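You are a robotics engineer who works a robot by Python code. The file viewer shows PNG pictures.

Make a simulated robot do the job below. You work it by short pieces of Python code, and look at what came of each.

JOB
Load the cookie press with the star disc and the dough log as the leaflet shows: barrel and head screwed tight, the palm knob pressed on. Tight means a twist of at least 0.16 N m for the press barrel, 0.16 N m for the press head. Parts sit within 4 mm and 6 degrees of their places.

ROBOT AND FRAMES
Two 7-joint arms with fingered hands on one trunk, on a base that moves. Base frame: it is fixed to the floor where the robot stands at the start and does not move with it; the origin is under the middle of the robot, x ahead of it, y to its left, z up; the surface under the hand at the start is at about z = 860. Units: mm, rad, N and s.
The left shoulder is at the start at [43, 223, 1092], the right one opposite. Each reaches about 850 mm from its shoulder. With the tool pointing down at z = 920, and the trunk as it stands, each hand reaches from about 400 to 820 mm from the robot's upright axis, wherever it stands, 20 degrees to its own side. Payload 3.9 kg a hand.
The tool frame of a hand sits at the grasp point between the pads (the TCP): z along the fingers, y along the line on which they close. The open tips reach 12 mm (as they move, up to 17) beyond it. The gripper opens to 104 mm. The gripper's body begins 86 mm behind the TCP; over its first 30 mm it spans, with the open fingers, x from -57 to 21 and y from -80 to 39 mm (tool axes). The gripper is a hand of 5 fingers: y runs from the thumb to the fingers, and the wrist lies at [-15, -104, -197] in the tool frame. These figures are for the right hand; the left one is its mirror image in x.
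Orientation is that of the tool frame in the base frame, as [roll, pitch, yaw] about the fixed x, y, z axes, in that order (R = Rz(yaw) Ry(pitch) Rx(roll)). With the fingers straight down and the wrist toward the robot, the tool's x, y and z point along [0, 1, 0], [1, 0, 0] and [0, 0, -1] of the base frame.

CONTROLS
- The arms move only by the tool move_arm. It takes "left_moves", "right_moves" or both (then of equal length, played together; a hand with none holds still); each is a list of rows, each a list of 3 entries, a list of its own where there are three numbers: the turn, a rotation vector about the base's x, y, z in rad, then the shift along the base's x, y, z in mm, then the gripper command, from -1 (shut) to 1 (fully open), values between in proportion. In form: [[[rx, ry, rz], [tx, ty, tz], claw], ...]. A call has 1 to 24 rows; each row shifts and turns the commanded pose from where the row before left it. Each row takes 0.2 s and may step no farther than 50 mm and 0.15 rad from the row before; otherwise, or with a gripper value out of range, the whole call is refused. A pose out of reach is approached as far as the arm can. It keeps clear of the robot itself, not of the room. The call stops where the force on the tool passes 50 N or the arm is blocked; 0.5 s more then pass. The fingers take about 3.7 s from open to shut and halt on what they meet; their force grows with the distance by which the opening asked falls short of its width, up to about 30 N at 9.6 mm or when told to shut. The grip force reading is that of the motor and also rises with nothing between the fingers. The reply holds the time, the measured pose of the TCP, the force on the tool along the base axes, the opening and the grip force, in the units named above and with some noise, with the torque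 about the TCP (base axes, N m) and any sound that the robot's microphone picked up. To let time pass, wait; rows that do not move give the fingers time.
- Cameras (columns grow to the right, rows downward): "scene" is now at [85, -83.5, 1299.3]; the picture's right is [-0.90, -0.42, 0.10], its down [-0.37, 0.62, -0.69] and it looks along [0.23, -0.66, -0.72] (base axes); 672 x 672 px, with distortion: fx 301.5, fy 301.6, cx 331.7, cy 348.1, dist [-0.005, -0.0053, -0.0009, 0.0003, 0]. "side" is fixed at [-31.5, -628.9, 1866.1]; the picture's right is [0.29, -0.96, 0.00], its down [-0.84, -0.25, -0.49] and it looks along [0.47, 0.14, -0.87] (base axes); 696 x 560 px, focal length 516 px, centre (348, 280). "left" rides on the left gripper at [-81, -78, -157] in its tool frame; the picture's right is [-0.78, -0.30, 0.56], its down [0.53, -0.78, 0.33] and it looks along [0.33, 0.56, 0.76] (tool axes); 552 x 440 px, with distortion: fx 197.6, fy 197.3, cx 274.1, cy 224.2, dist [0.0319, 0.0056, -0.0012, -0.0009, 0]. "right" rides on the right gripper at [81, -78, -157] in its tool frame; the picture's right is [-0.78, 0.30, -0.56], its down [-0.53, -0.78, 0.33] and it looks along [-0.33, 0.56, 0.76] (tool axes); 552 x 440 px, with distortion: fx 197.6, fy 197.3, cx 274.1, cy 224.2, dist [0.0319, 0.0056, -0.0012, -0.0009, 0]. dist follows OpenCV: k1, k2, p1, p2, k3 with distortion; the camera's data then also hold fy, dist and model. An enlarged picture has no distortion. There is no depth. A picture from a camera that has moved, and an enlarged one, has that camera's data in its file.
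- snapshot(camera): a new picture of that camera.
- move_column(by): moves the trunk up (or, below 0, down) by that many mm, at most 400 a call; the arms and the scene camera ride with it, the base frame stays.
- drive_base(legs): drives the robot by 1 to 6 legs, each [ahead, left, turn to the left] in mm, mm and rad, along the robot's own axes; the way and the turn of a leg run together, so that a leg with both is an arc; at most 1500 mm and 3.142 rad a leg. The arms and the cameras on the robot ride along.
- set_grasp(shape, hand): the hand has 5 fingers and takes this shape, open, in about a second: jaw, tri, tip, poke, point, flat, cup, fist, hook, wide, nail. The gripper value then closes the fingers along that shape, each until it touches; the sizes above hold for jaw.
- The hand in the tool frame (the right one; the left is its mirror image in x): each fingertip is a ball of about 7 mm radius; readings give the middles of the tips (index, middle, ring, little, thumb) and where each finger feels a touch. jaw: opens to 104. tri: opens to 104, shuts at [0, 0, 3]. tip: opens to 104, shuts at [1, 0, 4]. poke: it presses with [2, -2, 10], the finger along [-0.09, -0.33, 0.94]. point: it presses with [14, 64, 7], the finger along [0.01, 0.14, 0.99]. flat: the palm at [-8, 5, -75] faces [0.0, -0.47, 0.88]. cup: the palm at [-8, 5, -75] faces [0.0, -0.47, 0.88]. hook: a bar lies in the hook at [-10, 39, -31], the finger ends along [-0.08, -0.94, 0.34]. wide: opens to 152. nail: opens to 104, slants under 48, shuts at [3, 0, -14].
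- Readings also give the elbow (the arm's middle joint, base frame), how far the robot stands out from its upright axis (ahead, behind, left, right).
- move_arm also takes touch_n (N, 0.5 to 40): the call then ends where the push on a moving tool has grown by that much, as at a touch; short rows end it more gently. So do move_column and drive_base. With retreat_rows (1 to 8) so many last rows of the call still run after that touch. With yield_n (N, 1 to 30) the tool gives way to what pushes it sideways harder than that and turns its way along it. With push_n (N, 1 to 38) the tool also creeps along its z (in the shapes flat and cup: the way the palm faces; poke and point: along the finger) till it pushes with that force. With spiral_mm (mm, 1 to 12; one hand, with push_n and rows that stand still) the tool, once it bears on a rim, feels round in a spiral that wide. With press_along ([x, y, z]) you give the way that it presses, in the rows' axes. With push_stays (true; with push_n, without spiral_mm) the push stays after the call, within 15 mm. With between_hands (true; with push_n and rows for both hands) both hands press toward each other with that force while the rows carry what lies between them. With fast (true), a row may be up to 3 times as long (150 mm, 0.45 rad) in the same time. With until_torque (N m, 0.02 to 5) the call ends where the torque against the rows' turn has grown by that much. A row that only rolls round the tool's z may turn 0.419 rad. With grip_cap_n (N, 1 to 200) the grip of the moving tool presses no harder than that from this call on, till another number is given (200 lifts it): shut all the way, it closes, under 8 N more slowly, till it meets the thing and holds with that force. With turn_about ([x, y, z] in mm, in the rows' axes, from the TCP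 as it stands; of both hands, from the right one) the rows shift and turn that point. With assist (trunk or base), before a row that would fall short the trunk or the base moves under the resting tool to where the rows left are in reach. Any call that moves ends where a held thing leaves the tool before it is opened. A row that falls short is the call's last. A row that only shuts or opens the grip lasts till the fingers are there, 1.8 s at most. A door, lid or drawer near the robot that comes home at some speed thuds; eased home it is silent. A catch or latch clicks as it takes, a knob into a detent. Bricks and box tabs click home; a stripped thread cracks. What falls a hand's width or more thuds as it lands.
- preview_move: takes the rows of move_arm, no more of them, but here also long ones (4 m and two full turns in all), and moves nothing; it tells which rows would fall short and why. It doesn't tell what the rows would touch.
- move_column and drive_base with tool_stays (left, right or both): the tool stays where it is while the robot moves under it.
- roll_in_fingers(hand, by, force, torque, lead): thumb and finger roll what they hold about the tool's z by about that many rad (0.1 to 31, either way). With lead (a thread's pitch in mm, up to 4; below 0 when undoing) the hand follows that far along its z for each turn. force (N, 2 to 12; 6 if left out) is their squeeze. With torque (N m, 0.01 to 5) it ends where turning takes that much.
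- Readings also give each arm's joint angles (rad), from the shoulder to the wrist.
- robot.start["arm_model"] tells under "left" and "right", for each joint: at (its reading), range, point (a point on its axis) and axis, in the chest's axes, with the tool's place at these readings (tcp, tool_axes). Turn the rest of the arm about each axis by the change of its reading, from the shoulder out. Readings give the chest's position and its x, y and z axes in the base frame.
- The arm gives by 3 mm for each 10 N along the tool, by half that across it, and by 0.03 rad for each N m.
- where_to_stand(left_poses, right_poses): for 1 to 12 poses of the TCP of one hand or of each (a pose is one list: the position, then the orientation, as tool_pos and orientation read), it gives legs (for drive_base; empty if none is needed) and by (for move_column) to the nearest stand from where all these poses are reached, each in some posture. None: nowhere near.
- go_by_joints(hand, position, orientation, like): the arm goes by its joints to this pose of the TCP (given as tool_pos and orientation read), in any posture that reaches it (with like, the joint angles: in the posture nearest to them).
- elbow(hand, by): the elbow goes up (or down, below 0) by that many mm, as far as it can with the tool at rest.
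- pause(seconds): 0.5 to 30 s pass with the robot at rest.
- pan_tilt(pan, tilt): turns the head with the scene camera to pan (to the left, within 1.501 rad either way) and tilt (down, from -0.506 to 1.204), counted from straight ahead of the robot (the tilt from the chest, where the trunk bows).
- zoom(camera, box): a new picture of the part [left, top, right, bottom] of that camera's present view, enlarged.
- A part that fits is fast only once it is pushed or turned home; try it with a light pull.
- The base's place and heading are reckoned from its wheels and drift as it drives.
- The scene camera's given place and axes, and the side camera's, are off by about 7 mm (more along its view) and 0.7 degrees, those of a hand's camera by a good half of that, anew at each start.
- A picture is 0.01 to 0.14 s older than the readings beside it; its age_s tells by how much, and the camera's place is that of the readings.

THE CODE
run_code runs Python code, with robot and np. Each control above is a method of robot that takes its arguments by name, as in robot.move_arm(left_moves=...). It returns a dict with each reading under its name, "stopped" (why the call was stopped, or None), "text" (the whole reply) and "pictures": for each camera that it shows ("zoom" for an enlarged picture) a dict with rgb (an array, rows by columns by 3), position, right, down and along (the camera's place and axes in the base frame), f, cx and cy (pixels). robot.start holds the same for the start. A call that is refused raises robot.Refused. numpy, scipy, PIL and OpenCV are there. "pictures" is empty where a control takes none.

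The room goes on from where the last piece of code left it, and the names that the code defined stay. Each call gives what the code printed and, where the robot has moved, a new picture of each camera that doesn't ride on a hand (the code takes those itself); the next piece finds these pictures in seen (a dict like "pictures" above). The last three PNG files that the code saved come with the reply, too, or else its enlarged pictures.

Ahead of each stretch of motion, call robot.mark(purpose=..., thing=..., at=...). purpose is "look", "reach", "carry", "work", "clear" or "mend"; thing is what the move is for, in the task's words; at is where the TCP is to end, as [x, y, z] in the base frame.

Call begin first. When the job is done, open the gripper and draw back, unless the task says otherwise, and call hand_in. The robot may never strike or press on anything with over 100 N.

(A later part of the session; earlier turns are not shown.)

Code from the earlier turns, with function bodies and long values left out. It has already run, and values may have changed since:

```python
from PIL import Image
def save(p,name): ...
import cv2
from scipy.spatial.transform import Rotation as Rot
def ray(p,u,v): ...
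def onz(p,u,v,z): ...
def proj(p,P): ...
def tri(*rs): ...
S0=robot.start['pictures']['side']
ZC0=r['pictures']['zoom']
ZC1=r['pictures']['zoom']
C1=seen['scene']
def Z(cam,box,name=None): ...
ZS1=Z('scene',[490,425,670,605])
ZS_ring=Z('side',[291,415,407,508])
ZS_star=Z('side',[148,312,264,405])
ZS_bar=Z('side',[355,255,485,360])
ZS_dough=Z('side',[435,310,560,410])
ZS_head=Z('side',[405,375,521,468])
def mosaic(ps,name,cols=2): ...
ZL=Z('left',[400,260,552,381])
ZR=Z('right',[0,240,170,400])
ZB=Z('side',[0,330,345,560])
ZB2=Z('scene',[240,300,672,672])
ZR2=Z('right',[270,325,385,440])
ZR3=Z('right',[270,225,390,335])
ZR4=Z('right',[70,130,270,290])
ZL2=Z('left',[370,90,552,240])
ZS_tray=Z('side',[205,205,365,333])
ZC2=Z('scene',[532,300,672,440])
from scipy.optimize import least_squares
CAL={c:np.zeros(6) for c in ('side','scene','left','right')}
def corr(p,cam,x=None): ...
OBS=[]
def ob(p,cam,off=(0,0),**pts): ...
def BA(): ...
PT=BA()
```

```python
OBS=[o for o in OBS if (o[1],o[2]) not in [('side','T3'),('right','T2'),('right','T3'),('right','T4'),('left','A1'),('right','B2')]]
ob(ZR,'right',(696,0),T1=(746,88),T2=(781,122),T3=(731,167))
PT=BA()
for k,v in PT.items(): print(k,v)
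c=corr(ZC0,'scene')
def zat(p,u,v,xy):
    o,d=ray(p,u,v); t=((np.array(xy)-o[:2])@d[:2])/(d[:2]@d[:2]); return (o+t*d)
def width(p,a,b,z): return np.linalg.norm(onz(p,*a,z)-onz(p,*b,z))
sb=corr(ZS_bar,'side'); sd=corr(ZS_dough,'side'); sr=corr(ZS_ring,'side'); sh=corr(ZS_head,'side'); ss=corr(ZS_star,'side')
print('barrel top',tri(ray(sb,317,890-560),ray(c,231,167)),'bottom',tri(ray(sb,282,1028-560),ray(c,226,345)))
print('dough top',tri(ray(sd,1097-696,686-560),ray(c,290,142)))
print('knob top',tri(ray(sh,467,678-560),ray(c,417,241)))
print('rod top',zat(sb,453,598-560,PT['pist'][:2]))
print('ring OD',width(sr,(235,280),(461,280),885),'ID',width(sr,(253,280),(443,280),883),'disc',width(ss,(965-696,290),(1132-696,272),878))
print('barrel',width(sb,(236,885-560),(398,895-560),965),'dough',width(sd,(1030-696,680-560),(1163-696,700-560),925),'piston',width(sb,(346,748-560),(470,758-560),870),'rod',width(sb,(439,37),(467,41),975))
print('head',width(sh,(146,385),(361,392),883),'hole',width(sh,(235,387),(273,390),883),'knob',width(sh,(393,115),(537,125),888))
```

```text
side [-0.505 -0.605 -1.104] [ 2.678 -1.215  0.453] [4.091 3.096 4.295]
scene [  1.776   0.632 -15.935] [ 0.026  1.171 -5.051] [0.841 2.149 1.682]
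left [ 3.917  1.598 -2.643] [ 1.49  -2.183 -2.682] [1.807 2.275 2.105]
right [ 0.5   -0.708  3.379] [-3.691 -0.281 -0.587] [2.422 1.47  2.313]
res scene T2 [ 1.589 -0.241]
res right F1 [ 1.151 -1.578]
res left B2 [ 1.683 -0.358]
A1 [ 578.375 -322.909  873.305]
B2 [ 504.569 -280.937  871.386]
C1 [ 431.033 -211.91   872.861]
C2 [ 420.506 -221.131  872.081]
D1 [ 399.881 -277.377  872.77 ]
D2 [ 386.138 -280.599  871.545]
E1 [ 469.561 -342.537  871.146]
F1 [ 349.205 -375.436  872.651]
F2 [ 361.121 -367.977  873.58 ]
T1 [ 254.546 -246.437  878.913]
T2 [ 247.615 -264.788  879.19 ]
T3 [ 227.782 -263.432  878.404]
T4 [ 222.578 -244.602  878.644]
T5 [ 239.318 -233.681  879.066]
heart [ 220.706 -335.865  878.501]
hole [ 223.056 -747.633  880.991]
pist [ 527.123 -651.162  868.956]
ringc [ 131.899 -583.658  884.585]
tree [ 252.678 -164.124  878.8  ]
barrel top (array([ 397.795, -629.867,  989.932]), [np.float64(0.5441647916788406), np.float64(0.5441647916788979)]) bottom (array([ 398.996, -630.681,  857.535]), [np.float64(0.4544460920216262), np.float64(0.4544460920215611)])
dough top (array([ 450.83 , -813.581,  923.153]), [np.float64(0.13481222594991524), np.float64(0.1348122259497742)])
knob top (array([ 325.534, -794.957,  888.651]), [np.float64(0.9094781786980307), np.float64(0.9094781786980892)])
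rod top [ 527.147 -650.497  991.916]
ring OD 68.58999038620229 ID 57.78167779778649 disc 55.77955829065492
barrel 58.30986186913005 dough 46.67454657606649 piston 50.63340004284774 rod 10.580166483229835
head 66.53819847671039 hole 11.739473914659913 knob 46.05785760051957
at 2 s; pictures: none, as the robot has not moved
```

```python
AM=robot.start['arm_model']
def rotm(a,t):
    K=np.array([[0,-a[2],a[1]],[a[2],0,-a[0]],[-a[1],a[0],0]]);return np.eye(3)+np.sin(t)*K+(1-np.cos(t))*K@K
ARM={h:dict(at=np.array(m['at']),rng=np.array(m['range']),pt=np.array(m['point']),ax=np.array(m['axis'])/np.linalg.norm(m['axis'],axis=1)[:,None],tcp=np.array(m['tcp']),R=Rot.from_matrix(np.array(m['tool_axes']).T).as_matrix()) for h,m in AM.items()}
def fk(h,q):
    m=ARM[h];R=np.eye(3);t=np.zeros(3);P=[];A=[]
    for i in range(7):
        p=R@m['pt'][i]+t;a=R@m['ax'][i];P.append(p);A.append(a)
        Q=rotm(a,q[i]-m['at'][i]);R=Q@R;t=Q@(t-p)+p
    return R@m['tcp']+t,R@m['R'],np.array(P),np.array(A)
def ik(h,p,R,q0,it=60,mid=0.02):
    m=ARM[h];q=np.array(q0,float);lo,hi=m['rng'].T;c=(lo+hi)/2;w=(hi-lo)/2
    for k in range(it):
        t,Q,P,A=fk(h,q)
        e=np.r_[(p-t)/300,Rot.from_matrix(R@Q.T).as_rotvec()]
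        J=np.r_[np.cross(A,t-P).T/300,A.T]
        free=np.ones(7)
        for _ in range(3):
            Jf=J*free;Ji=Jf.T@np.linalg.inv(Jf@Jf.T+1e-3*np.eye(6))
            g=-((q-c)/w)**7*mid*10*(k<it-8)
            dq=Ji@e+(np.eye(7)-Ji@Jf)@(g*free)
            bad=((q+dq>hi)&(q>hi-1e-6))|((q+dq<lo)&(q<lo+1e-6))
            if not bad.any():break
            free[bad]=0
        s=np.abs(dq).max()
        q=np.clip(q+dq*min(1,0.4/max(s,1e-9)),lo,hi)
        if s<2e-4:break
    t,Q,P,A=fk(h,q)
    return q,np.linalg.norm(p-t)+300*np.linalg.norm(Rot.from_matrix(R@Q.T).as_rotvec()),P
def Rz(a): return rotm([0,0,1],a)
def Rdown(psi): # tool y points along heading psi
    return Rz(psi)@np.array([[0,1,0],[1,0,0],[0,0,-1.]])
TH=-0.368; U=np.array([np.cos(TH),np.sin(TH),0]);V=np.array([-np.sin(TH),np.cos(TH),0])
CH_R=np.array(robot.start['chest axes']).T
def chest(u,v,hd,dz=0): return u*U+v*V+np.array([0,0,1096.3+dz]),Rz(hd)@CH_R
def Rhold(a,th):
    av=np.array([np.cos(a),np.sin(a),0]);zz=np.array([0,0,1.])
    z=av*np.sin(th)-zz*np.cos(th);x=av*np.cos(th)+zz*np.sin(th);return np.stack([x,np.cross(z,x),z],1)
OBJ=dict(star=[238.4,-250.6,879],ring=[132,-583.7,890],ringtop=[132,-583.7,998],barrel=[398,-630,980],dough=[451,-813.6,915],piston=[527,-651,975],head=[223,-747.6,873],knob=[325.5,-795,884])
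for k,v in OBJ.items(): print(k,np.dot(v,U).round(),np.dot(v,V).round())
rng=np.random.default_rng(0)
def best(h,p,R,ch,n=6):
    pc=ch[1].T@(np.array(p)-ch[0]);Rc=ch[1].T@R;m=ARM[h];out=[]
    for i in range(n):
        q0=m['at'] if i==0 else rng.uniform(*(m['rng'].T*0.7))
        q,e,P=ik(h,pc,Rc,q0,40)
        if e<2: out.append((np.minimum(q-m['rng'][:,0],m['rng'][:,1]-q).min(),q,P@ch[1].T+ch[0]))
    return sorted(out,key=lambda o:-o[0])
import time;t0=time.time()
for st in [(40,-130,-0.55),(80,-150,-0.75),(20,-200,-0.37)]:
    ch=chest(*st);print(st)
    for psi in np.arange(-3,3.2,0.5):
        o=best('right',OBJ['ringtop'],Rdown(psi+st[2]),ch,4)
        if o: print('  ',psi,round(o[0][0],2),o[0][1].round(2),'elbow uvz',(o[0][2][3]@U).round(),(o[0][2][3]@V).round(),o[0][2][3][2].round())
    for a in (0.3,0,-0.3,-0.6,-0.9,-1.2):
        o=best('left',[132,-583.7,873],Rhold(TH+a,1.0),ch,5)
        if o: print('  L',a,round(o[0][0],2),o[0][1].round(2),'elbow uvz',(o[0][2][3]@U).round(),(o[0][2][3]@V).round(),o[0][2][3][2].round())
print(time.time()-t0)
```

```text
star 313.0 -148.0
ring 333.0 -497.0
ringtop 333.0 -497.0
barrel 598.0 -445.0
dough 713.0 -597.0
piston 726.0 -418.0
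head 477.0 -617.0
knob 590.0 -625.0
(40, -130, -0.55)
   -3.0 0.16 [-0.56  2.41  0.62  1.76 -0.69  1.84  0.46] elbow uvz 167.0 -593.0 1278.0
   -2.0 0.04 [-0.4   2.52  0.58  2.06  2.07 -1.72  2.87] elbow uvz 154.0 -559.0 1321.0
   -1.5 0.15 [-0.34  2.41  0.63  2.24  1.81 -1.67  2.56] elbow uvz 125.0 -582.0 1312.0
   -1.0 0.11 [-0.2   2.27  0.56  2.4   1.58 -1.52  2.15] elbow uvz 78.0 -608.0 1296.0
   -0.5 0.04 [ 1.79  1.33 -1.2   2.48  1.29 -1.86  1.51] elbow uvz 74.0 -680.0 1109.0
   0.0 0.08 [ 2.08  1.54 -1.51  2.44  1.42 -1.45  0.91] elbow uvz 7.0 -680.0 1105.0
   0.5 0.21 [ 0.1   1.48  0.48  2.3   1.67 -1.35  0.25] elbow uvz -3.0 -679.0 1071.0
   1.0 0.39 [ 0.96  1.55 -0.47  2.12  2.01 -1.3  -0.4 ] elbow uvz 4.0 -680.0 1095.0
   1.5 0.57 [-0.08  1.92  0.28  1.94 -0.63  1.23  1.96] elbow uvz 25.0 -662.0 1204.0
   2.0 0.31 [ 1.95  1.28 -1.56  1.8   2.35 -1.7  -1.35] elbow uvz 91.0 -677.0 1122.0
   2.5 0.09 [ 1.99  1.13 -1.65  1.72  2.38 -1.91 -1.73] elbow uvz 135.0 -665.0 1139.0
   3.0 0.01 [ 2.24  0.98 -2.    1.72  2.37 -1.99 -2.21] elbow uvz 161.0 -643.0 1189.0
  L -0.3 0.07 [ 1.14 -0.34 -1.56  1.65  0.07 -1.25 -0.06] elbow uvz 351.0 -87.0 935.0
  L -0.6 0.2 [ 1.08 -0.2  -1.45  1.72  0.28 -0.98 -0.43] elbow uvz 362.0 -47.0 914.0
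  L -0.9 0.23 [ 1.73 -0.17 -1.93  1.68  0.31 -0.37  0.22] elbow uvz 421.0 -45.0 1100.0
  L -1.2 0.33 [ 1.47 -0.07 -1.66  1.54 -1.48  0.38  1.6 ] elbow uvz 425.0 -15.0 1022.0
(80, -150, -0.75)
   -1.5 0.0 [-0.58  2.57  0.94  2.16  1.91 -1.77  2.75] elbow uvz 150.0 -594.0 1302.0
   -1.0 0.18 [ 2.48  0.76 -2.02  2.33  1.63 -1.79  2.39] elbow uvz 123.0 -635.0 1264.0
   -0.5 0.06 [ 2.31  1.   -1.79  2.46  1.41 -1.73  1.87] elbow uvz 83.0 -675.0 1201.0
   0.0 0.04 [-0.39  2.    0.88  2.48  1.43 -1.25  1.3 ] elbow uvz 4.0 -672.0 1216.0
   0.5 0.13 [-0.06  1.98  0.44  2.39  1.7  -0.87  0.55] elbow uvz -38.0 -661.0 1224.0
   1.0 0.29 [ 1.16  1.23 -0.56  2.22  1.78 -1.43 -0.05] elbow uvz 23.0 -694.0 1047.0
   1.5 0.45 [ 1.26  1.14 -0.68  2.04  2.02 -1.55 -0.57] elbow uvz 56.0 -693.0 1045.0
   2.0 0.37 [ 1.65  1.1  -1.19  1.87 -0.88  1.64  2.05] elbow uvz 83.0 -694.0 1093.0
   2.5 0.19 [ 1.84  0.96 -1.45  1.76  2.37 -1.82 -1.53] elbow uvz 124.0 -683.0 1126.0
   3.0 0.14 [ 2.2   0.79 -1.96  1.72 -0.67  1.86  1.05] elbow uvz 152.0 -654.0 1205.0
  L 0 0.02 [ 1.2  -0.38 -1.64  1.69 -0.01 -1.76  0.28] elbow uvz 391.0 -183.0 952.0
  L -0.3 0.16 [ 0.77 -0.25 -1.36  1.87 -0.24 -1.45 -0.33] elbow uvz 344.0 -119.0 846.0
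  L -0.6 0.34 [ 1.44 -0.06 -1.73  1.96  0.19 -1.13  0.19] elbow uvz 478.0 -110.0 1009.0
  L -0.9 0.43 [ 1.67  0.03 -1.89  1.96  0.22 -0.67  0.28] elbow uvz 502.0 -86.0 1082.0
  L -1.2 0.48 [ 1.78  0.08 -1.98  1.86  0.18 -0.2   0.26] elbow uvz 508.0 -70.0 1115.0
(20, -200, -0.37)
   -3.0 0.03 [ 2.38  0.97 -2.11  1.93 -0.77  1.98  0.78] elbow uvz 219.0 -681.0 1212.0
   -2.5 0.02 [ 2.49  0.86 -2.21  2.04 -0.91  1.98  0.35] elbow uvz 225.0 -659.0 1246.0
   -2.0 0.03 [-0.31  2.53  0.56  2.2   2.14 -1.68  2.95] elbow uvz 188.0 -599.0 1336.0
   -1.5 0.14 [-0.26  2.42  0.63  2.38  1.89 -1.65  2.64] elbow uvz 166.0 -627.0 1324.0
   0.5 0.08 [-0.08  1.38  0.77  2.43  1.69 -1.47  0.31] elbow uvz 63.0 -745.0 1042.0
   1.0 0.25 [ 1.14  1.71 -0.68  2.26  2.1  -1.19 -0.4 ] elbow uvz 38.0 -747.0 1123.0
   1.5 0.42 [-0.53  1.62  0.98  2.09 -0.86  1.42  2.26] elbow uvz 87.0 -747.0 1112.0
   2.0 0.49 [-0.12  2.08  0.25  1.96 -0.46  1.39  1.49] elbow uvz 116.0 -705.0 1246.0
   2.5 0.2 [ 2.24  1.2  -1.91  1.89 -0.69  1.81  1.43] elbow uvz 178.0 -719.0 1158.0
   3.0 0.25 [-0.47  2.28  0.6   1.9  -0.6   1.76  0.78] elbow uvz 195.0 -663.0 1267.0
  L -0.3 0.13 [ 1.4  -0.28 -1.73  1.82  0.2  -1.14  0.16] elbow uvz 356.0 -83.0 1001.0
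  L -0.6 0.24 [ 1.56 -0.16 -1.8   1.84  0.31 -0.72  0.1 ] elbow uvz 377.0 -47.0 1047.0
  L -0.9 0.35 [ 1.43 -0.05 -1.67  1.76  0.89 -0.46 -0.74] elbow uvz 375.0 -11.0 1007.0
  L -1.2 0.31 [ 1.68 -0.09 -1.88  1.58 -0.58  0.27  0.85] elbow uvz 385.0 -24.0 1085.0
1.501556158065796
at 2 s; pictures: none, as the robot has not moved
```

```python
uvz=lambda P:np.array([np.dot(P,U),np.dot(P,V),P[2]]).round()
s0=corr(S0,'side')
for n,a in [('leaf br',(132,308)),('leaf back',(201,252)),('leaf2 br',(243,213)),('tbl corner',(577,338)),('edge1',(0,238)),('edge2',(150,362)),('edge3',(348,545)),('edge4',(470,545)),('edge5',(290,158))]:
    print(n,uvz(onz(s0,*a,857)))
print('leaf top', uvz(tri(ray(s0,22,84),ray(corr(C1,'scene'),293,87))[0]))
def track(h,ch,poses,q):
    out=[]
    for p,R in poses:
        q,e,P=ik(h,ch[1].T@(np.array(p)-ch[0]),ch[1].T@R,q,60);m=ARM[h]
        out.append((q,e,P@ch[1].T+ch[0],np.minimum(q-m['rng'][:,0],m['rng'][:,1]-q).min()))
    return out
for st in [(0,-250,-1.2),(30,-230,-1.3),(40,-200,-1.45)]:
    ch=chest(*st);print(st)
    sh_=ch[0]+ch[1]@ARM['left']['pt'][1]
    print({k:np.linalg.norm((np.array(v)-sh_)[:2]).round() for k,v in OBJ.items()})
    ps=np.arange(0,-3.6,-0.3)
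    T=track('left',ch,[(OBJ['ringtop'],Rdown(p+st[2])) for p in ps],ARM['left']['at'])
    ps2=np.arange(0,1.6,0.3)
    T2=track('left',ch,[(OBJ['ringtop'],Rdown(p+st[2])) for p in ps2],ARM['left']['at'])
    for p,o in list(zip(ps2,T2))[::-1]+list(zip(ps,T))[1:]:
        if o[1]<3: print('  ',round(p,1),round(o[3],2),o[0].round(2),uvz(o[2][3]))
    for a in (0.3,0,-0.3,-0.6):
        o=best('right',[132,-583.7,873],Rhold(TH+a,1.12)@np.diag([-1,-1,1]),ch,8)
        for oo in o[:2]: print('  R',a,round(oo[0],2),oo[1].round(2),uvz(oo[2][3]),uvz(oo[2][5]))
```

```text
leaf br [297.  73. 857.]
leaf back [490.  60. 857.]
leaf2 br [630.  60. 857.]
tbl corner [ 829. -719.  857.]
edge1 [226. 459. 857.]
edge2 [238. -52. 857.]
edge3 [ 226. -579.  857.]
edge4 [ 357. -746.  857.]
edge5 [832.  87. 857.]
leaf top [ 473.  479. 1123.]
(0, -250, -1.2)
{'star': np.float64(121.0), 'ring': np.float64(395.0), 'ringtop': np.float64(395.0), 'barrel': np.float64(514.0), 'dough': np.float64(701.0), 'piston': np.float64(606.0), 'head': np.float64(566.0), 'knob': np.float64(636.0)}
   1.5 0.25 [ 2.5   0.06 -2.17  1.74  2.15 -1.68  2.75] [ 352. -298. 1323.]
   1.2 0.35 [ 2.48  0.14 -2.07  1.86  1.95 -1.66  2.61] [ 374. -284. 1318.]
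   0.9 0.37 [ 2.43  0.24 -1.98  1.99  1.77 -1.64  2.43] [ 401. -266. 1306.]
   0.6 0.4 [ 2.37  0.35 -1.9   2.1   1.59 -1.61  2.22] [ 430. -245. 1287.]
   0.3 0.33 [ 2.29  0.48 -1.81  2.19  1.44 -1.56  1.96] [ 460. -221. 1260.]
   0.0 0.27 [ 2.17  0.61 -1.69  2.24  1.34 -1.49  1.65] [ 488. -196. 1220.]
   -0.3 0.26 [ 2.07  0.72 -1.59  2.25  1.32 -1.37  1.3 ] [ 504. -170. 1189.]
   -0.6 0.29 [ 1.96  0.8  -1.49  2.22  1.39 -1.25  0.9 ] [ 514. -151. 1159.]
   -0.9 0.36 [ 1.86  0.84 -1.41  2.15  1.55 -1.17  0.48] [ 518. -142. 1136.]
   -1.2 0.46 [ 1.77  0.83 -1.32  2.05  1.73 -1.18  0.06] [ 520. -146. 1117.]
   -1.5 0.58 [ 1.69  0.78 -1.23  1.93  1.9  -1.27 -0.32] [ 520. -164. 1099.]
   -1.8 0.6 [ 1.65  0.7  -1.19  1.81  2.03 -1.41 -0.65] [ 516. -188. 1090.]
   -2.1 0.47 [ 1.68  0.63 -1.24  1.68  2.15 -1.54 -0.96] [ 510. -212. 1097.]
   -2.4 0.35 [ 1.76  0.55 -1.35  1.57  2.27 -1.65 -1.25] [ 502. -236. 1118.]
   -2.7 0.25 [ 1.85  0.47 -1.5   1.48  2.36 -1.76 -1.55] [ 490. -259. 1144.]
   -3.0 0.15 [ 1.95  0.38 -1.65  1.41  2.42 -1.86 -1.86] [ 473. -281. 1172.]
   -3.3 0.08 [ 2.04  0.29 -1.78  1.38  2.44 -1.93 -2.16] [ 453. -299. 1198.]
  R 0.3 0.7 [ 1.05  0.55 -1.13  1.82  1.99 -0.9  -2.29] [ -93. -708.  927.] [ 201. -647.  972.]
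  R 0.3 0.7 [ 0.98  0.52 -1.04  1.82  1.93 -0.96 -2.26] [ -92. -698.  911.] [ 201. -647.  972.]
  R 0 0.48 [ 1.32  0.67 -1.55  2.04  1.69 -0.33 -1.78] [-106. -740.  997.] [ 162. -602.  972.]
  R 0 0.48 [ 0.53  0.25 -0.56  2.04  1.27 -1.21 -1.9 ] [ -91. -582.  806.] [ 162. -602.  972.]
  R -0.3 0.32 [ 0.99  0.6  -1.26  2.2   0.68 -0.62 -0.91] [-114. -704.  916.] [ 139. -546.  972.]
  R -0.3 0.32 [ 0.77  0.52 -1.03  2.2  -2.36  0.76  1.98] [-119. -665.  867.] [ 139. -546.  972.]
  R -0.6 0.23 [ 0.81  0.44 -1.19  2.28  0.19 -0.97 -0.6 ] [ -92. -657.  862.] [ 133. -487.  972.]
  R -0.6 0.23 [ 0.69  0.39 -1.08  2.28  0.22 -1.   -0.75] [ -97. -631.  838.] [ 133. -487.  972.]
(30, -230, -1.3)
{'star': np.float64(81.0), 'ring': np.float64(383.0), 'ringtop': np.float64(383.0), 'barrel': np.float64(482.0), 'dough': np.float64(671.0), 'piston': np.float64(571.0), 'head': np.float64(547.0), 'knob': np.float64(611.0)}
   1.5 0.23 [ 2.53  0.07 -2.17  1.79  2.16 -1.66  2.77] [ 375. -306. 1329.]
   1.2 0.36 [ 2.5   0.15 -2.07  1.91  1.97 -1.65  2.63] [ 399. -294. 1322.]
   0.9 0.37 [ 2.45  0.25 -1.98  2.03  1.78 -1.64  2.46] [ 428. -280. 1310.]
   0.6 0.37 [ 2.39  0.36 -1.89  2.14  1.61 -1.61  2.25] [ 459. -263. 1290.]
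   0.3 0.28 [ 2.31  0.49 -1.81  2.23  1.46 -1.56  1.99] [ 491. -242. 1263.]
   0.0 0.23 [ 2.19  0.62 -1.69  2.28  1.35 -1.5   1.67] [ 521. -219. 1224.]
   -0.3 0.22 [ 2.08  0.74 -1.59  2.3   1.33 -1.37  1.32] [ 541. -194. 1191.]
   -0.6 0.25 [ 1.97  0.82 -1.49  2.27  1.4  -1.25  0.92] [ 552. -175. 1160.]
   -0.9 0.32 [ 1.87  0.86 -1.4   2.2   1.55 -1.17  0.5 ] [ 558. -166. 1137.]
   -1.2 0.42 [ 1.78  0.86 -1.32  2.1   1.74 -1.17  0.08] [ 559. -170. 1118.]
   -1.5 0.53 [ 1.69  0.81 -1.23  1.98  1.9  -1.26 -0.3 ] [ 558. -187. 1100.]
   -1.8 0.61 [ 1.65  0.73 -1.19  1.86  2.03 -1.4  -0.63] [ 552. -211. 1090.]
   -2.1 0.48 [ 1.67  0.66 -1.23  1.74  2.15 -1.53 -0.93] [ 545. -235. 1096.]
   -2.4 0.36 [ 1.75  0.58 -1.34  1.63  2.27 -1.64 -1.23] [ 535. -258. 1115.]
   -2.7 0.26 [ 1.85  0.5  -1.48  1.54  2.36 -1.75 -1.53] [ 521. -280. 1142.]
   -3.0 0.17 [ 1.95  0.41 -1.63  1.48  2.43 -1.84 -1.83] [ 503. -299. 1171.]
   -3.3 0.09 [ 2.04  0.32 -1.76  1.45  2.45 -1.91 -2.13] [ 482. -316. 1198.]
  R 0.3 0.74 [ 0.84  0.39 -0.83  1.78  1.82 -1.22 -2.26] [ -85. -633.  871.] [ 201. -647.  972.]
  R 0.3 0.69 [ 0.78  0.33 -0.73  1.78 -1.4   1.31  0.9 ] [ -76. -614.  854.] [ 201. -647.  972.]
  R 0 0.51 [ 1.13  0.64 -1.32  2.01  1.76 -0.56 -1.96] [-127. -690.  953.] [ 162. -602.  972.]
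  R 0 0.51 [ 0.51  0.18 -0.51  2.01  1.32 -1.34 -1.99] [ -79. -537.  800.] [ 162. -602.  972.]
  R -0.3 0.33 [ 1.53  0.62 -1.85  2.18  0.17 -0.31 -0.13] [-101. -717. 1045.] [ 139. -546.  972.]
  R -0.3 0.33 [ 1.1   0.64 -1.38  2.18  0.81 -0.5  -0.99] [-129. -686.  944.] [ 139. -546.  972.]
  R -0.6 0.22 [ 1.19  0.54 -1.56  2.29  0.12 -0.82 -0.22] [ -92. -689.  953.] [ 133. -487.  972.]
  R -0.6 0.22 [ 0.8   0.47 -1.18  2.29  0.3  -0.9  -0.71] [-112. -629.  865.] [ 133. -487.  972.]
(40, -200, -1.45)
{'star': np.float64(58.0), 'ring': np.float64(376.0), 'ringtop': np.float64(376.0), 'barrel': np.float64(464.0), 'dough': np.float64(653.0), 'piston': np.float64(550.0), 'head': np.float64(535.0), 'knob': np.float64(596.0)}
   1.5 0.24 [ 2.52  0.17 -2.18  1.85  2.1  -1.67  2.76] [ 400. -311. 1326.]
   1.2 0.34 [ 2.49  0.26 -2.08  1.98  1.9  -1.67  2.61] [ 427. -300. 1316.]
   0.9 0.35 [ 2.44  0.37 -1.99  2.09  1.72 -1.66  2.42] [ 457. -288. 1300.]
   0.6 0.32 [ 2.38  0.49 -1.9   2.2   1.55 -1.63  2.19] [ 489. -271. 1277.]
   0.3 0.24 [ 2.29  0.62 -1.8   2.27  1.42 -1.57  1.91] [ 521. -251. 1246.]
   0.0 0.2 [ 2.15  0.76 -1.66  2.32  1.33 -1.51  1.57] [ 550. -230. 1204.]
   -0.3 0.2 [ 2.05  0.87 -1.56  2.31  1.34 -1.37  1.21] [ 567. -205. 1174.]
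   -0.6 0.24 [ 1.94  0.94 -1.46  2.27  1.44 -1.24  0.8 ] [ 576. -188. 1147.]
   -0.9 0.32 [ 1.85  0.97 -1.38  2.19  1.61 -1.17  0.38] [ 580. -182. 1128.]
   -1.2 0.43 [ 1.75  0.95 -1.29  2.09  1.8  -1.19 -0.03] [ 580. -189. 1112.]
   -1.5 0.54 [ 1.67  0.9  -1.21  1.97  1.95 -1.3  -0.4 ] [ 576. -208. 1096.]
   -1.8 0.57 [ 1.64  0.82 -1.18  1.85  2.08 -1.44 -0.71] [ 569. -233. 1090.]
   -2.1 0.44 [ 1.69  0.74 -1.25  1.73  2.19 -1.56 -1.01] [ 560. -257. 1099.]
   -2.4 0.33 [ 1.78  0.66 -1.38  1.63  2.3  -1.67 -1.3 ] [ 548. -279. 1121.]
   -2.7 0.23 [ 1.88  0.58 -1.54  1.55  2.39 -1.77 -1.6 ] [ 533. -299. 1149.]
   -3.0 0.15 [ 1.98  0.49 -1.69  1.5   2.44 -1.86 -1.9 ] [ 513. -317. 1177.]
   -3.3 0.08 [ 2.07  0.4  -1.82  1.48  2.44 -1.93 -2.19] [ 491. -331. 1204.]
  R 0.3 0.81 [ 1.55  0.41 -1.76  1.58 -0.4   0.85  0.28] [ -93. -661. 1046.] [ 201. -647.  972.]
  R 0.3 0.79 [ 1.17  0.39 -1.23  1.58 -0.95  1.09  0.63] [-101. -630.  946.] [ 201. -647.  972.]
  R 0 0.68 [ 1.02  0.45 -1.13  1.83  1.81 -0.84 -2.12] [-135. -613.  912.] [ 162. -602.  972.]
  R 0 0.46 [ 1.8   0.42 -2.1   1.83  0.27  0.38 -0.17] [ -97. -664. 1117.] [ 162. -602.  972.]
  R -0.3 0.47 [ 1.31  0.55 -1.56  2.04  1.17 -0.33 -1.25] [-146. -649.  987.] [ 139. -546.  972.]
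  R -0.3 0.47 [ 1.09  0.52 -1.31  2.04  1.22 -0.53 -1.44] [-151. -624.  931.] [ 139. -546.  972.]
  R -0.6 0.34 [ 1.62  0.42 -1.94  2.17 -0.07 -0.6   0.27] [ -96. -663. 1063.] [ 133. -487.  972.]
  R -0.6 0.34 [ 1.44  0.47 -1.76  2.17  0.11 -0.6  -0.04] [-114. -657. 1016.] [ 133. -487.  972.]
at 2 s; pictures: none, as the robot has not moved
```

```python
ST=r0=robot.start
def chest_now(s): return np.array(s['chest position']),Rot.from_matrix(np.array(s['chest axes']).T).as_matrix()
def pose(s,h): return np.array(s[h+'_tool_pos'],float),Rot.from_euler('xyz',s[h+'_orientation']).as_matrix()
ch=chest_now(ST)
for psi in (1.0,1.4,1.8,2.2):
    p0,_=pose(ST,'right');N=10
    T=track('right',ch,[(p0+(np.array([238,-251,890])-p0)*k/N,Rdown(psi*k/N)) for k in range(N+1)],ARM['right']['at'])
    o=T[-1];print(psi,round(max(t[1] for t in T),1),round(o[3],2),o[0].round(2),o[2][3].round())
    print(robot.preview_move(right_moves=[[[0,0,psi],list(np.array([238,-251,950])-p0),0.3],[[0,0,0],[0,0,-62],0.3]])['text'])
for psi in (-1.5,-1,-.5,0,.5,1.0,1.4,1.8,2.2):
    T=track('right',ch,[(p0+(np.array([132,-584,900])-p0)*k/N,Rdown(psi*k/N)) for k in range(N+1)],ARM['right']['at'])
    o=T[-1];print(psi,round(max(t[1] for t in T),1),round(o[3],2),o[0].round(2),o[2][3].round(),o[2][5].round())
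```

```text
1.0 43.9 0.0 [ 2.02  1.85 -1.89  2.51  1.81 -1.05 -0.4 ] [ -23. -544. 1063.]
right hand would fall short: row 1, 2 (row 1: joint 4 at its end (1 is at the shoulder); short by 56.0 mm and 0.209 rad; the last pose is in reach with the trunk moved by 100.0 mm; with assist the robot looks for a place from which the rows are in reach)
right fingertips at the last pose, as now bent (base frame): [[265.0, -199.0, 886.0], [280.0, -207.0, 885.0], [294.0, -216.0, 889.0], [306.0, -226.0, 908.0], [207.0, -301.0, 887.0]]
1.4 0.8 0.0 [ 1.51  1.76 -1.43  2.51  2.   -1.02 -0.78] [   2. -549. 1103.]
every row is in reach
right fingertips at the last pose, as now bent (base frame): [[243.0, -193.0, 886.0], [260.0, -195.0, 885.0], [277.0, -198.0, 889.0], [291.0, -202.0, 908.0], [229.0, -309.0, 887.0]]
1.8 0.0 0.11 [ 1.46  1.61 -1.37  2.41  2.13 -1.22 -1.11] [  51. -552. 1095.]
every row is in reach
right fingertips at the last pose, as now bent (base frame): [[220.0, -196.0, 886.0], [236.0, -191.0, 885.0], [253.0, -187.0, 889.0], [268.0, -186.0, 908.0], [252.0, -308.0, 887.0]]
2.2 0.0 0.19 [ 1.41  1.44 -1.3   2.33  2.17 -1.44 -1.36] [ 103. -546. 1081.]
every row is in reach
right fingertips at the last pose, as now bent (base frame): [[200.0, -208.0, 886.0], [213.0, -197.0, 885.0], [227.0, -187.0, 889.0], [240.0, -180.0, 908.0], [274.0, -299.0, 887.0]]
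-1.5 0.1 0.11 [ 1.43  2.44 -1.48  2.4   0.99 -1.35  1.6 ] [-187. -450. 1153.] [ 110. -481. 1097.]
-1 7.1 0.0 [ 1.94  2.57 -1.57  2.34  1.07 -1.35  0.76] [-213. -419. 1027.] [  69. -506. 1099.]
-0.5 10.4 0.0 [ 2.87  2.57 -1.54  2.18  1.05 -2.01 -0.19] [ -58. -419.  849.] [  37. -552. 1104.]
0 0.1 0.02 [ 1.97  2.55 -1.54  2.    1.78 -1.29 -0.58] [-207. -424. 1021.] [  28. -599. 1097.]
0.5 0.0 0.15 [ 1.85  2.41 -1.56  1.8   2.06 -1.43 -1.12] [-185. -457. 1055.] [  47. -647. 1097.]
1.0 0.0 0.31 [ 1.66  2.26 -1.55  1.65  2.23 -1.59 -1.6 ] [-148. -490. 1098.] [  88. -680. 1097.]
1.4 0.0 0.31 [ 1.42  2.15 -1.49  1.57  2.31 -1.69 -1.98] [-112. -510. 1137.] [ 129. -689. 1097.]
1.8 0.1 0.24 [ 1.14  2.08 -1.35  1.56  2.3  -1.76 -2.33] [ -75. -520. 1170.] [ 170. -682. 1097.]
2.2 0.1 0.2 [ 0.93  2.05 -1.21  1.61  2.21 -1.81 -2.64] [ -49. -523. 1190.] [ 205. -660. 1097.]
at 2 s; pictures: scene, side
```

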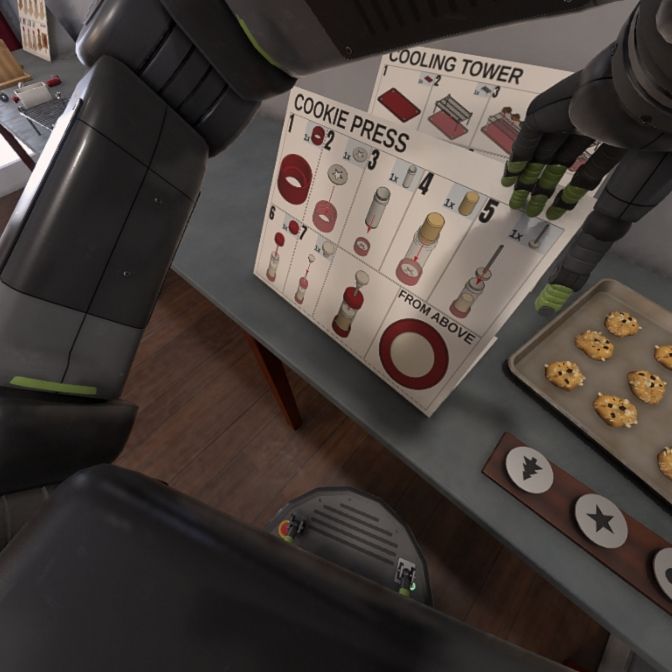

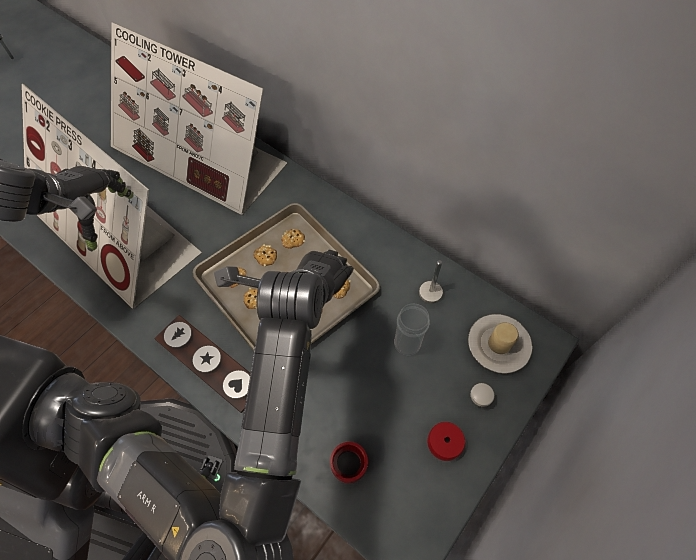

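```python
GR={'left':1.0,'right':1.0}
def show(r,hs=('left','right'),full=False):
    print('t',r['t'],'stopped:',r['stopped'])
    known=('t:','left_','right_','trunk','robot x','stands','chest','head pan')
    for l in r['text'].split('\n'):
        if not l.startswith(known): print('  !',l)
    for h in hs:
        p,R=pose(r,h)
        print(h,p,'psi %.3f'%np.arctan2(R[1,1],R[0,1]),'z',R[:,2],'F',r[h+'_wrist_force'],'T',r[h+'_ft_torque'],'w',r[h+'_gripper_width'],'gf',r[h+'_finger_force'])
        print('   tips',r[h+'_fingertips'],{k:v for k,v in r.items() if k.startswith(h) and k not in robot.start})
        if full: print('   q',r[h+'_joint angles'],'elbow uvz',uvz(np.array(r[h+'_elbow'])),'chest',r['chest position'])
def upd(r):
    global ST; ST=r; return r
def gw(w): return float(np.clip(w/52-1,-1,1))
def plan(h,pts,R=None,g=None,step=35,rstep=0.13,rspan=(0,1),gspan=(0,0.7),n=None,rad=40):
    p0,R0=pose(ST,h);P=[p0]+[np.array(p,float) for p in pts]
    C=[P[0]]
    for i in range(1,len(P)-1):
        a,b,c=P[i-1],P[i],P[i+1];la,lc=np.linalg.norm(a-b),np.linalg.norm(c-b)
        s=b+(a-b)*min(rad/la,.5);e=b+(c-b)*min(rad/lc,.5)
        C+=[(1-t)**2*s+2*t*(1-t)*b+t*t*e for t in np.linspace(0,1,12)]
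    C=np.array(C+[P[-1]]);L=np.r_[0,np.cumsum(np.linalg.norm(np.diff(C,axis=0),axis=1))]
    rv=np.zeros(3) if R is None else Rot.from_matrix(R@R0.T).as_rotvec()
    for N in ([n] if n else range(1,200)):
        t=np.arange(N+1)/N; s=0.55*t+0.45*(3*t*t-2*t**3)
        X=np.stack([np.interp(s*L[-1],L,C[:,k]) for k in range(3)],1)
        a=np.clip((t-rspan[0])/(rspan[1]-rspan[0]),0,1); a=0.7*a+0.3*(3*a*a-2*a**3)
        if np.linalg.norm(np.diff(X,axis=0),axis=1).max()<=step and np.diff(a).max()*np.linalg.norm(rv)<=rstep: break
    g0=GR[h];g=g0 if g is None else g
    gs=g0+(g-g0)*np.clip((t-gspan[0])/(gspan[1]-gspan[0]),0,1)
    return [[list(map(float,rv*(a[k+1]-a[k]))),list(map(float,X[k+1]-X[k])),float(gs[k+1])] for k in range(N)]
def run(h,rows,**kw):
    k=int(np.ceil(len(rows)/24));m=int(np.ceil(len(rows)/k))
    for i in range(0,len(rows),m):
        r=upd(robot.move_arm(**{h+'_moves':rows[i:i+m]},**kw));GR[h]=rows[i:i+m][-1][2]
        if r['stopped']: break
    return r
def go(h,pts,R=None,g=None,kw={},**k):
    r=run(h,plan(h,pts,R,g,**k),**kw);show(r,[h],True);return r
STAR=np.mean([PT['T%d'%i] for i in range(1,6)],0);print(STAR)
robot.mark(purpose='reach',thing='star disc',at=[238.4,-250.6,886])
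upd(robot.pan_tilt(pan=-1.0,tilt=0.85))
r=upd(robot.set_grasp(shape='tri',hand='right'));show(r,['right'])
r=go('right',[[260,-290,990],[STAR[0],STAR[1],925]],Rdown(2.0),gw(72),rstep=0.145,rspan=(0,0.9))
```

```text
[ 238.368 -250.588  878.843]
t 4.8 stopped: None
right [ 332.7 -457.3 1092.1] psi 0.002 z [ 0.001  0.003 -1.   ] F [-0.3, -0.3, 0.0] T [0.02, 0.02, -0.02] w 102.3 gf 0.1
   tips [[7.8, 58.5, 2.9], [-9.3, 59.4, 4.4], [-24.5, -6.7, -52.1], [-36.5, -9.4, -55.9], [0.4, -58.7, 2.0]] {}
t 9.4 stopped: None
  ! right joints allow a turn about the tool's z of: [0.524, -2.269]
right [ 239.3 -250.4  926.6] psi 1.998 z [ 0.     0.002 -1.   ] F [0.0, -0.2, 0.5] T [0.0, -0.01, 0.01] w 72.5 gf 0.0
   tips [[9.3, 42.7, 4.2], [-8.7, 43.7, 3.9], [-24.7, -7.4, -54.7], [-35.8, -8.2, -61.8], [0.7, -43.6, 2.5]] {"right joints allow a turn about the tool's z of": [0.524, -2.269]}
   q [1.103, 1.501, -0.836, 2.356, 2.238, -1.435, -1.154] elbow uvz [ 272. -482. 1084.] chest [4.0, -3.1, 1096.3]
at 9 s; pictures: scene, side
```

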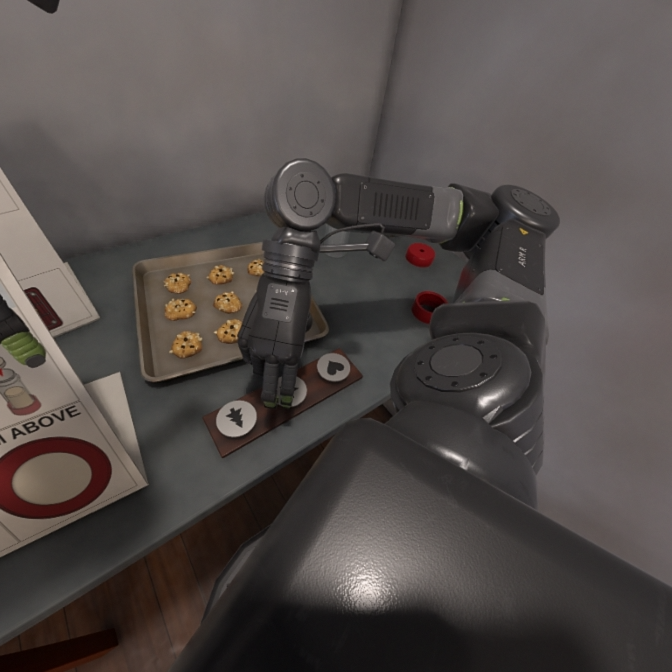

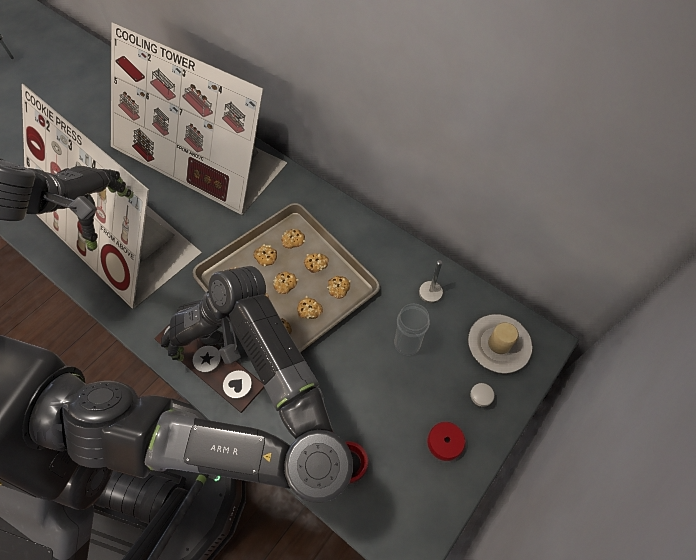

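```python
def Zat(cam,P,half,base=None):
    b=robot.snapshot(camera=cam); upd(b) if 'right_tool_pos' in b else None
    b=b['pictures'][cam]; H,W=b['rgb'].shape[:2]
    u,v=proj(corr(b,cam),P)[0]; hh=half*H/W
    u=np.clip(u,half,W-half);v=np.clip(v,hh,H-hh)
    p=Z(cam,[u-half,v-hh,u+half,v+hh]);p['cam']=cam;return p
def tips(h,s=None):
    s=s or ST;p,R=pose(s,h);return np.array(s[h+'_fingertips'])@R.T+p
def circ(c,r,n=72,R=np.eye(3)):
    t=np.linspace(0,2*np.pi,n,endpoint=False);return np.array(c)+r*np.stack([np.cos(t),np.sin(t),0*t],1)@R.T
def over(p,pts=(),balls=(),cam=None,br=7):
    cam=cam or p['cam'];q=corr(p,cam);im=p['rgb'].copy()
    cols=[(0,255,255),(255,255,0),(255,0,255),(0,255,0),(80,160,255)]
    for i,P in enumerate(pts):
        for u,v in proj(q,P):
            if abs(u)<3000 and abs(v)<3000: cv2.circle(im,(int(round(u)),int(round(v))),1,cols[i%5],-1)
    for b in balls:
        d=b-q['position'];d/=np.linalg.norm(d);e=np.cross(d,[0.1,0.2,1]);e/=np.linalg.norm(e)
        for u,v in proj(q,circ(b,br,20,np.stack([e,np.cross(d,e),d],1))):
            if abs(u)<3000 and abs(v)<3000: cv2.circle(im,(int(round(u)),int(round(v))),1,(255,60,60),-1)
    return im
pa=Zat('right',STAR+[0,0,20],90);pb=Zat('scene',STAR+[0,0,20],60);pc=Zat('side',STAR,58);pd=Zat('left',STAR+[0,0,20],70)
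SP=np.array([PT['T%d'%i] for i in range(1,6)]+[PT['tree'],PT['heart']])
mosaic([over(p,[circ(STAR,27.8),SP],tips('right')[[0,1,4]]) for p in (pa,pb,pc,pd)],'a.png')
```

```text
at 9 s; pictures: a.png
```

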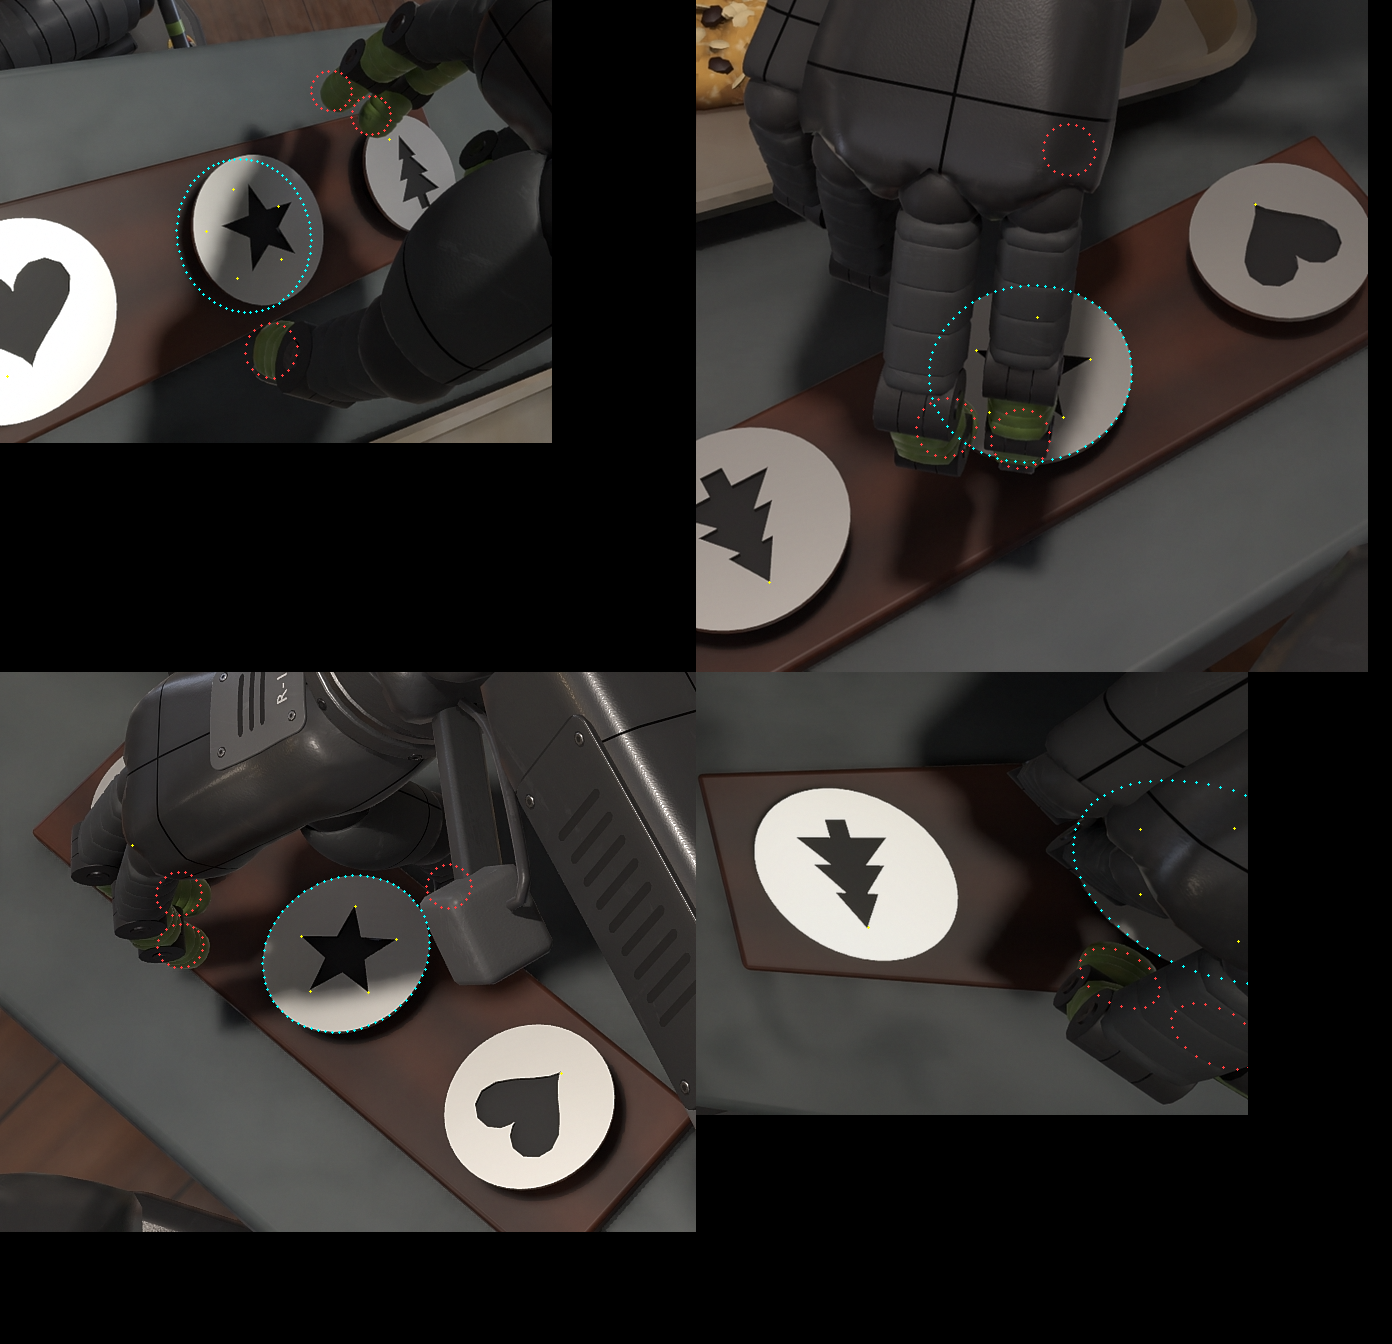

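```python
def ob_near(p,uvs,names=None,shift=(0,0)):
    names=names or list(PT);pr=proj(corr(p,p['cam']),np.array([PT[n] for n in names]))+shift
    for uv in uvs:
        j=np.linalg.norm(pr-uv,axis=1).argmin();OBS.append((p,p['cam'],names[j],np.array(uv,float)));print(names[j],(uv-pr[j]).round(1),end='; ')
    print()
ob_near(pa,[(249,184),(222,225),(252,271),(295,253),(291,201),(401,135),(33,366)],shift=(14,-6))
ob_near(pb,[(1255-696,205),(769-696,582),(1090-696,359)])
PT=BA()
STAR=np.mean([PT['T%d'%i] for i in range(1,6)],0);print(STAR,PT['ringc'],PT['hole'])
SP=np.array([PT['T%d'%i] for i in range(1,6)]+[PT['tree'],PT['heart']])
pe=Zat('right',tips('right')[0]*.5+tips('right')[1]*.5,46);pf=Zat('right',tips('right')[4],46)
mosaic([over(p,[circ(STAR,27.8),SP],tips('right')[[0,1,4]]) for p in (pa,pc,pe,pf)],'a.png')
```

```text
T4 [1.9 1.4]; T3 [ 2.2 -0.4]; T2 [ 0.5 -0.7]; T1 [ 0.2 -0.2]; T5 [-1.3  0.6]; tree [-2.1  2.3]; heart [11.7 -3.6]; 
heart [0.4 0.7]; tree [0.4 0.4]; T3 [0.4 0. ]; 
side [-0.26  -3.38  -2.099] [ 0.6   -1.535  5.449] [3.111 3.058 2.468]
scene [  2.068  -0.186 -17.347] [-0.344  1.544 -5.848] [0.71  1.692 1.46 ]
left [ 2.195  0.534 -2.489] [ 0.481 -0.789 -3.651] [1.394 1.551 1.849]
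right [ 1.474 -0.766  2.015] [-6.423 -1.576 -3.058] [1.416 1.06  1.585]
res right F1 [ 1.151 -1.592]
res left B2 [ 1.546 -0.435]
res left C1 [-1.503  0.081]
[ 237.194 -248.151  882.515] [ 132.197 -579.019  888.096] [ 222.847 -741.432  884.695]
at 9 s; pictures: a.png
```

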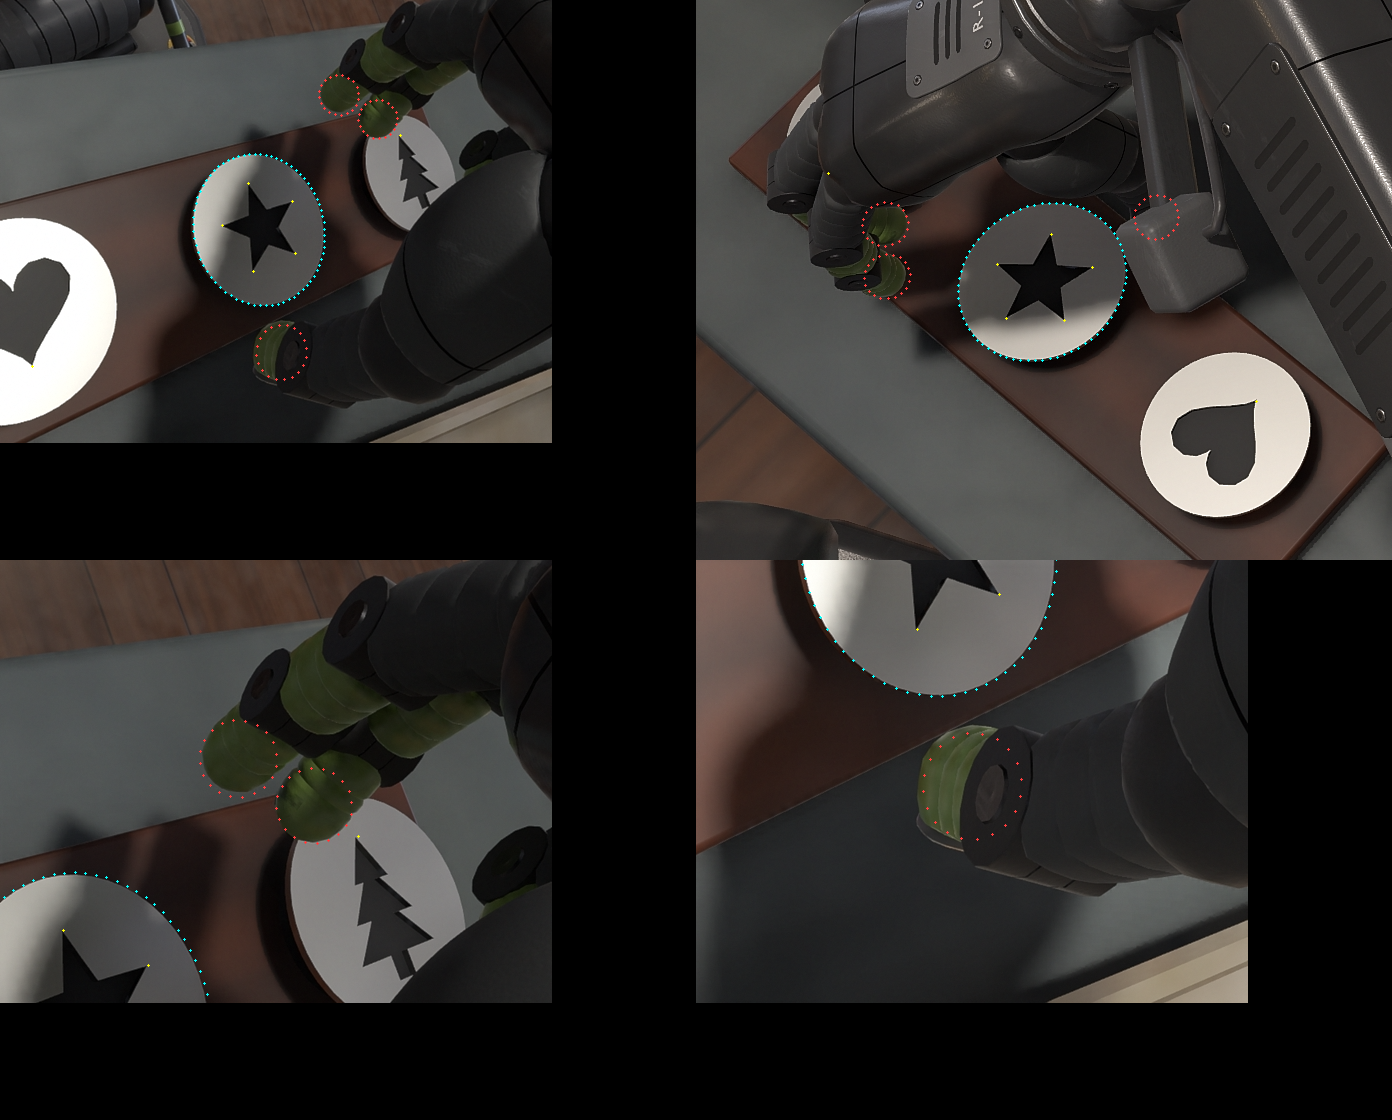

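```python
Rg=Rdown(2.0); tgt=np.r_[STAR[:2],884.2]-Rg@np.array([0.4,0.6,0])
robot.mark(purpose='reach',thing='star disc',at=list(tgt))
r=go('right',[tgt],Rg,gw(66),step=12)
pa=Zat('right',STAR,60);pb=Zat('scene',STAR,56);pc=Zat('side',STAR,58)
mosaic([over(p,[circ(STAR,27.5),SP],tips('right')[[0,1,4]]) for p in (pa,pc)],'a.png')
```

```text
t 10.9 stopped: None
  ! right joints allow a turn about the tool's z of: [0.524, -2.269]
right [ 238.  -248.3  883.6] psi 1.998 z [ 0.001 -0.    -1.   ] F [0.8, -0.1, 0.2] T [0.01, -0.02, -0.01] w 67.0 gf 0.0
   tips [[8.7, 41.1, 4.0], [-9.3, 39.9, 4.1], [-24.7, -7.4, -54.7], [-35.8, -8.2, -61.8], [0.5, -40.7, 3.2]] {"right joints allow a turn about the tool's z of": [0.524, -2.269]}
   q [1.004, 1.508, -0.909, 2.37, 2.128, -1.333, -1.22] elbow uvz [ 271. -481. 1080.] chest [4.0, -3.1, 1096.3]
at 11 s; pictures: scene, side, a.png
```

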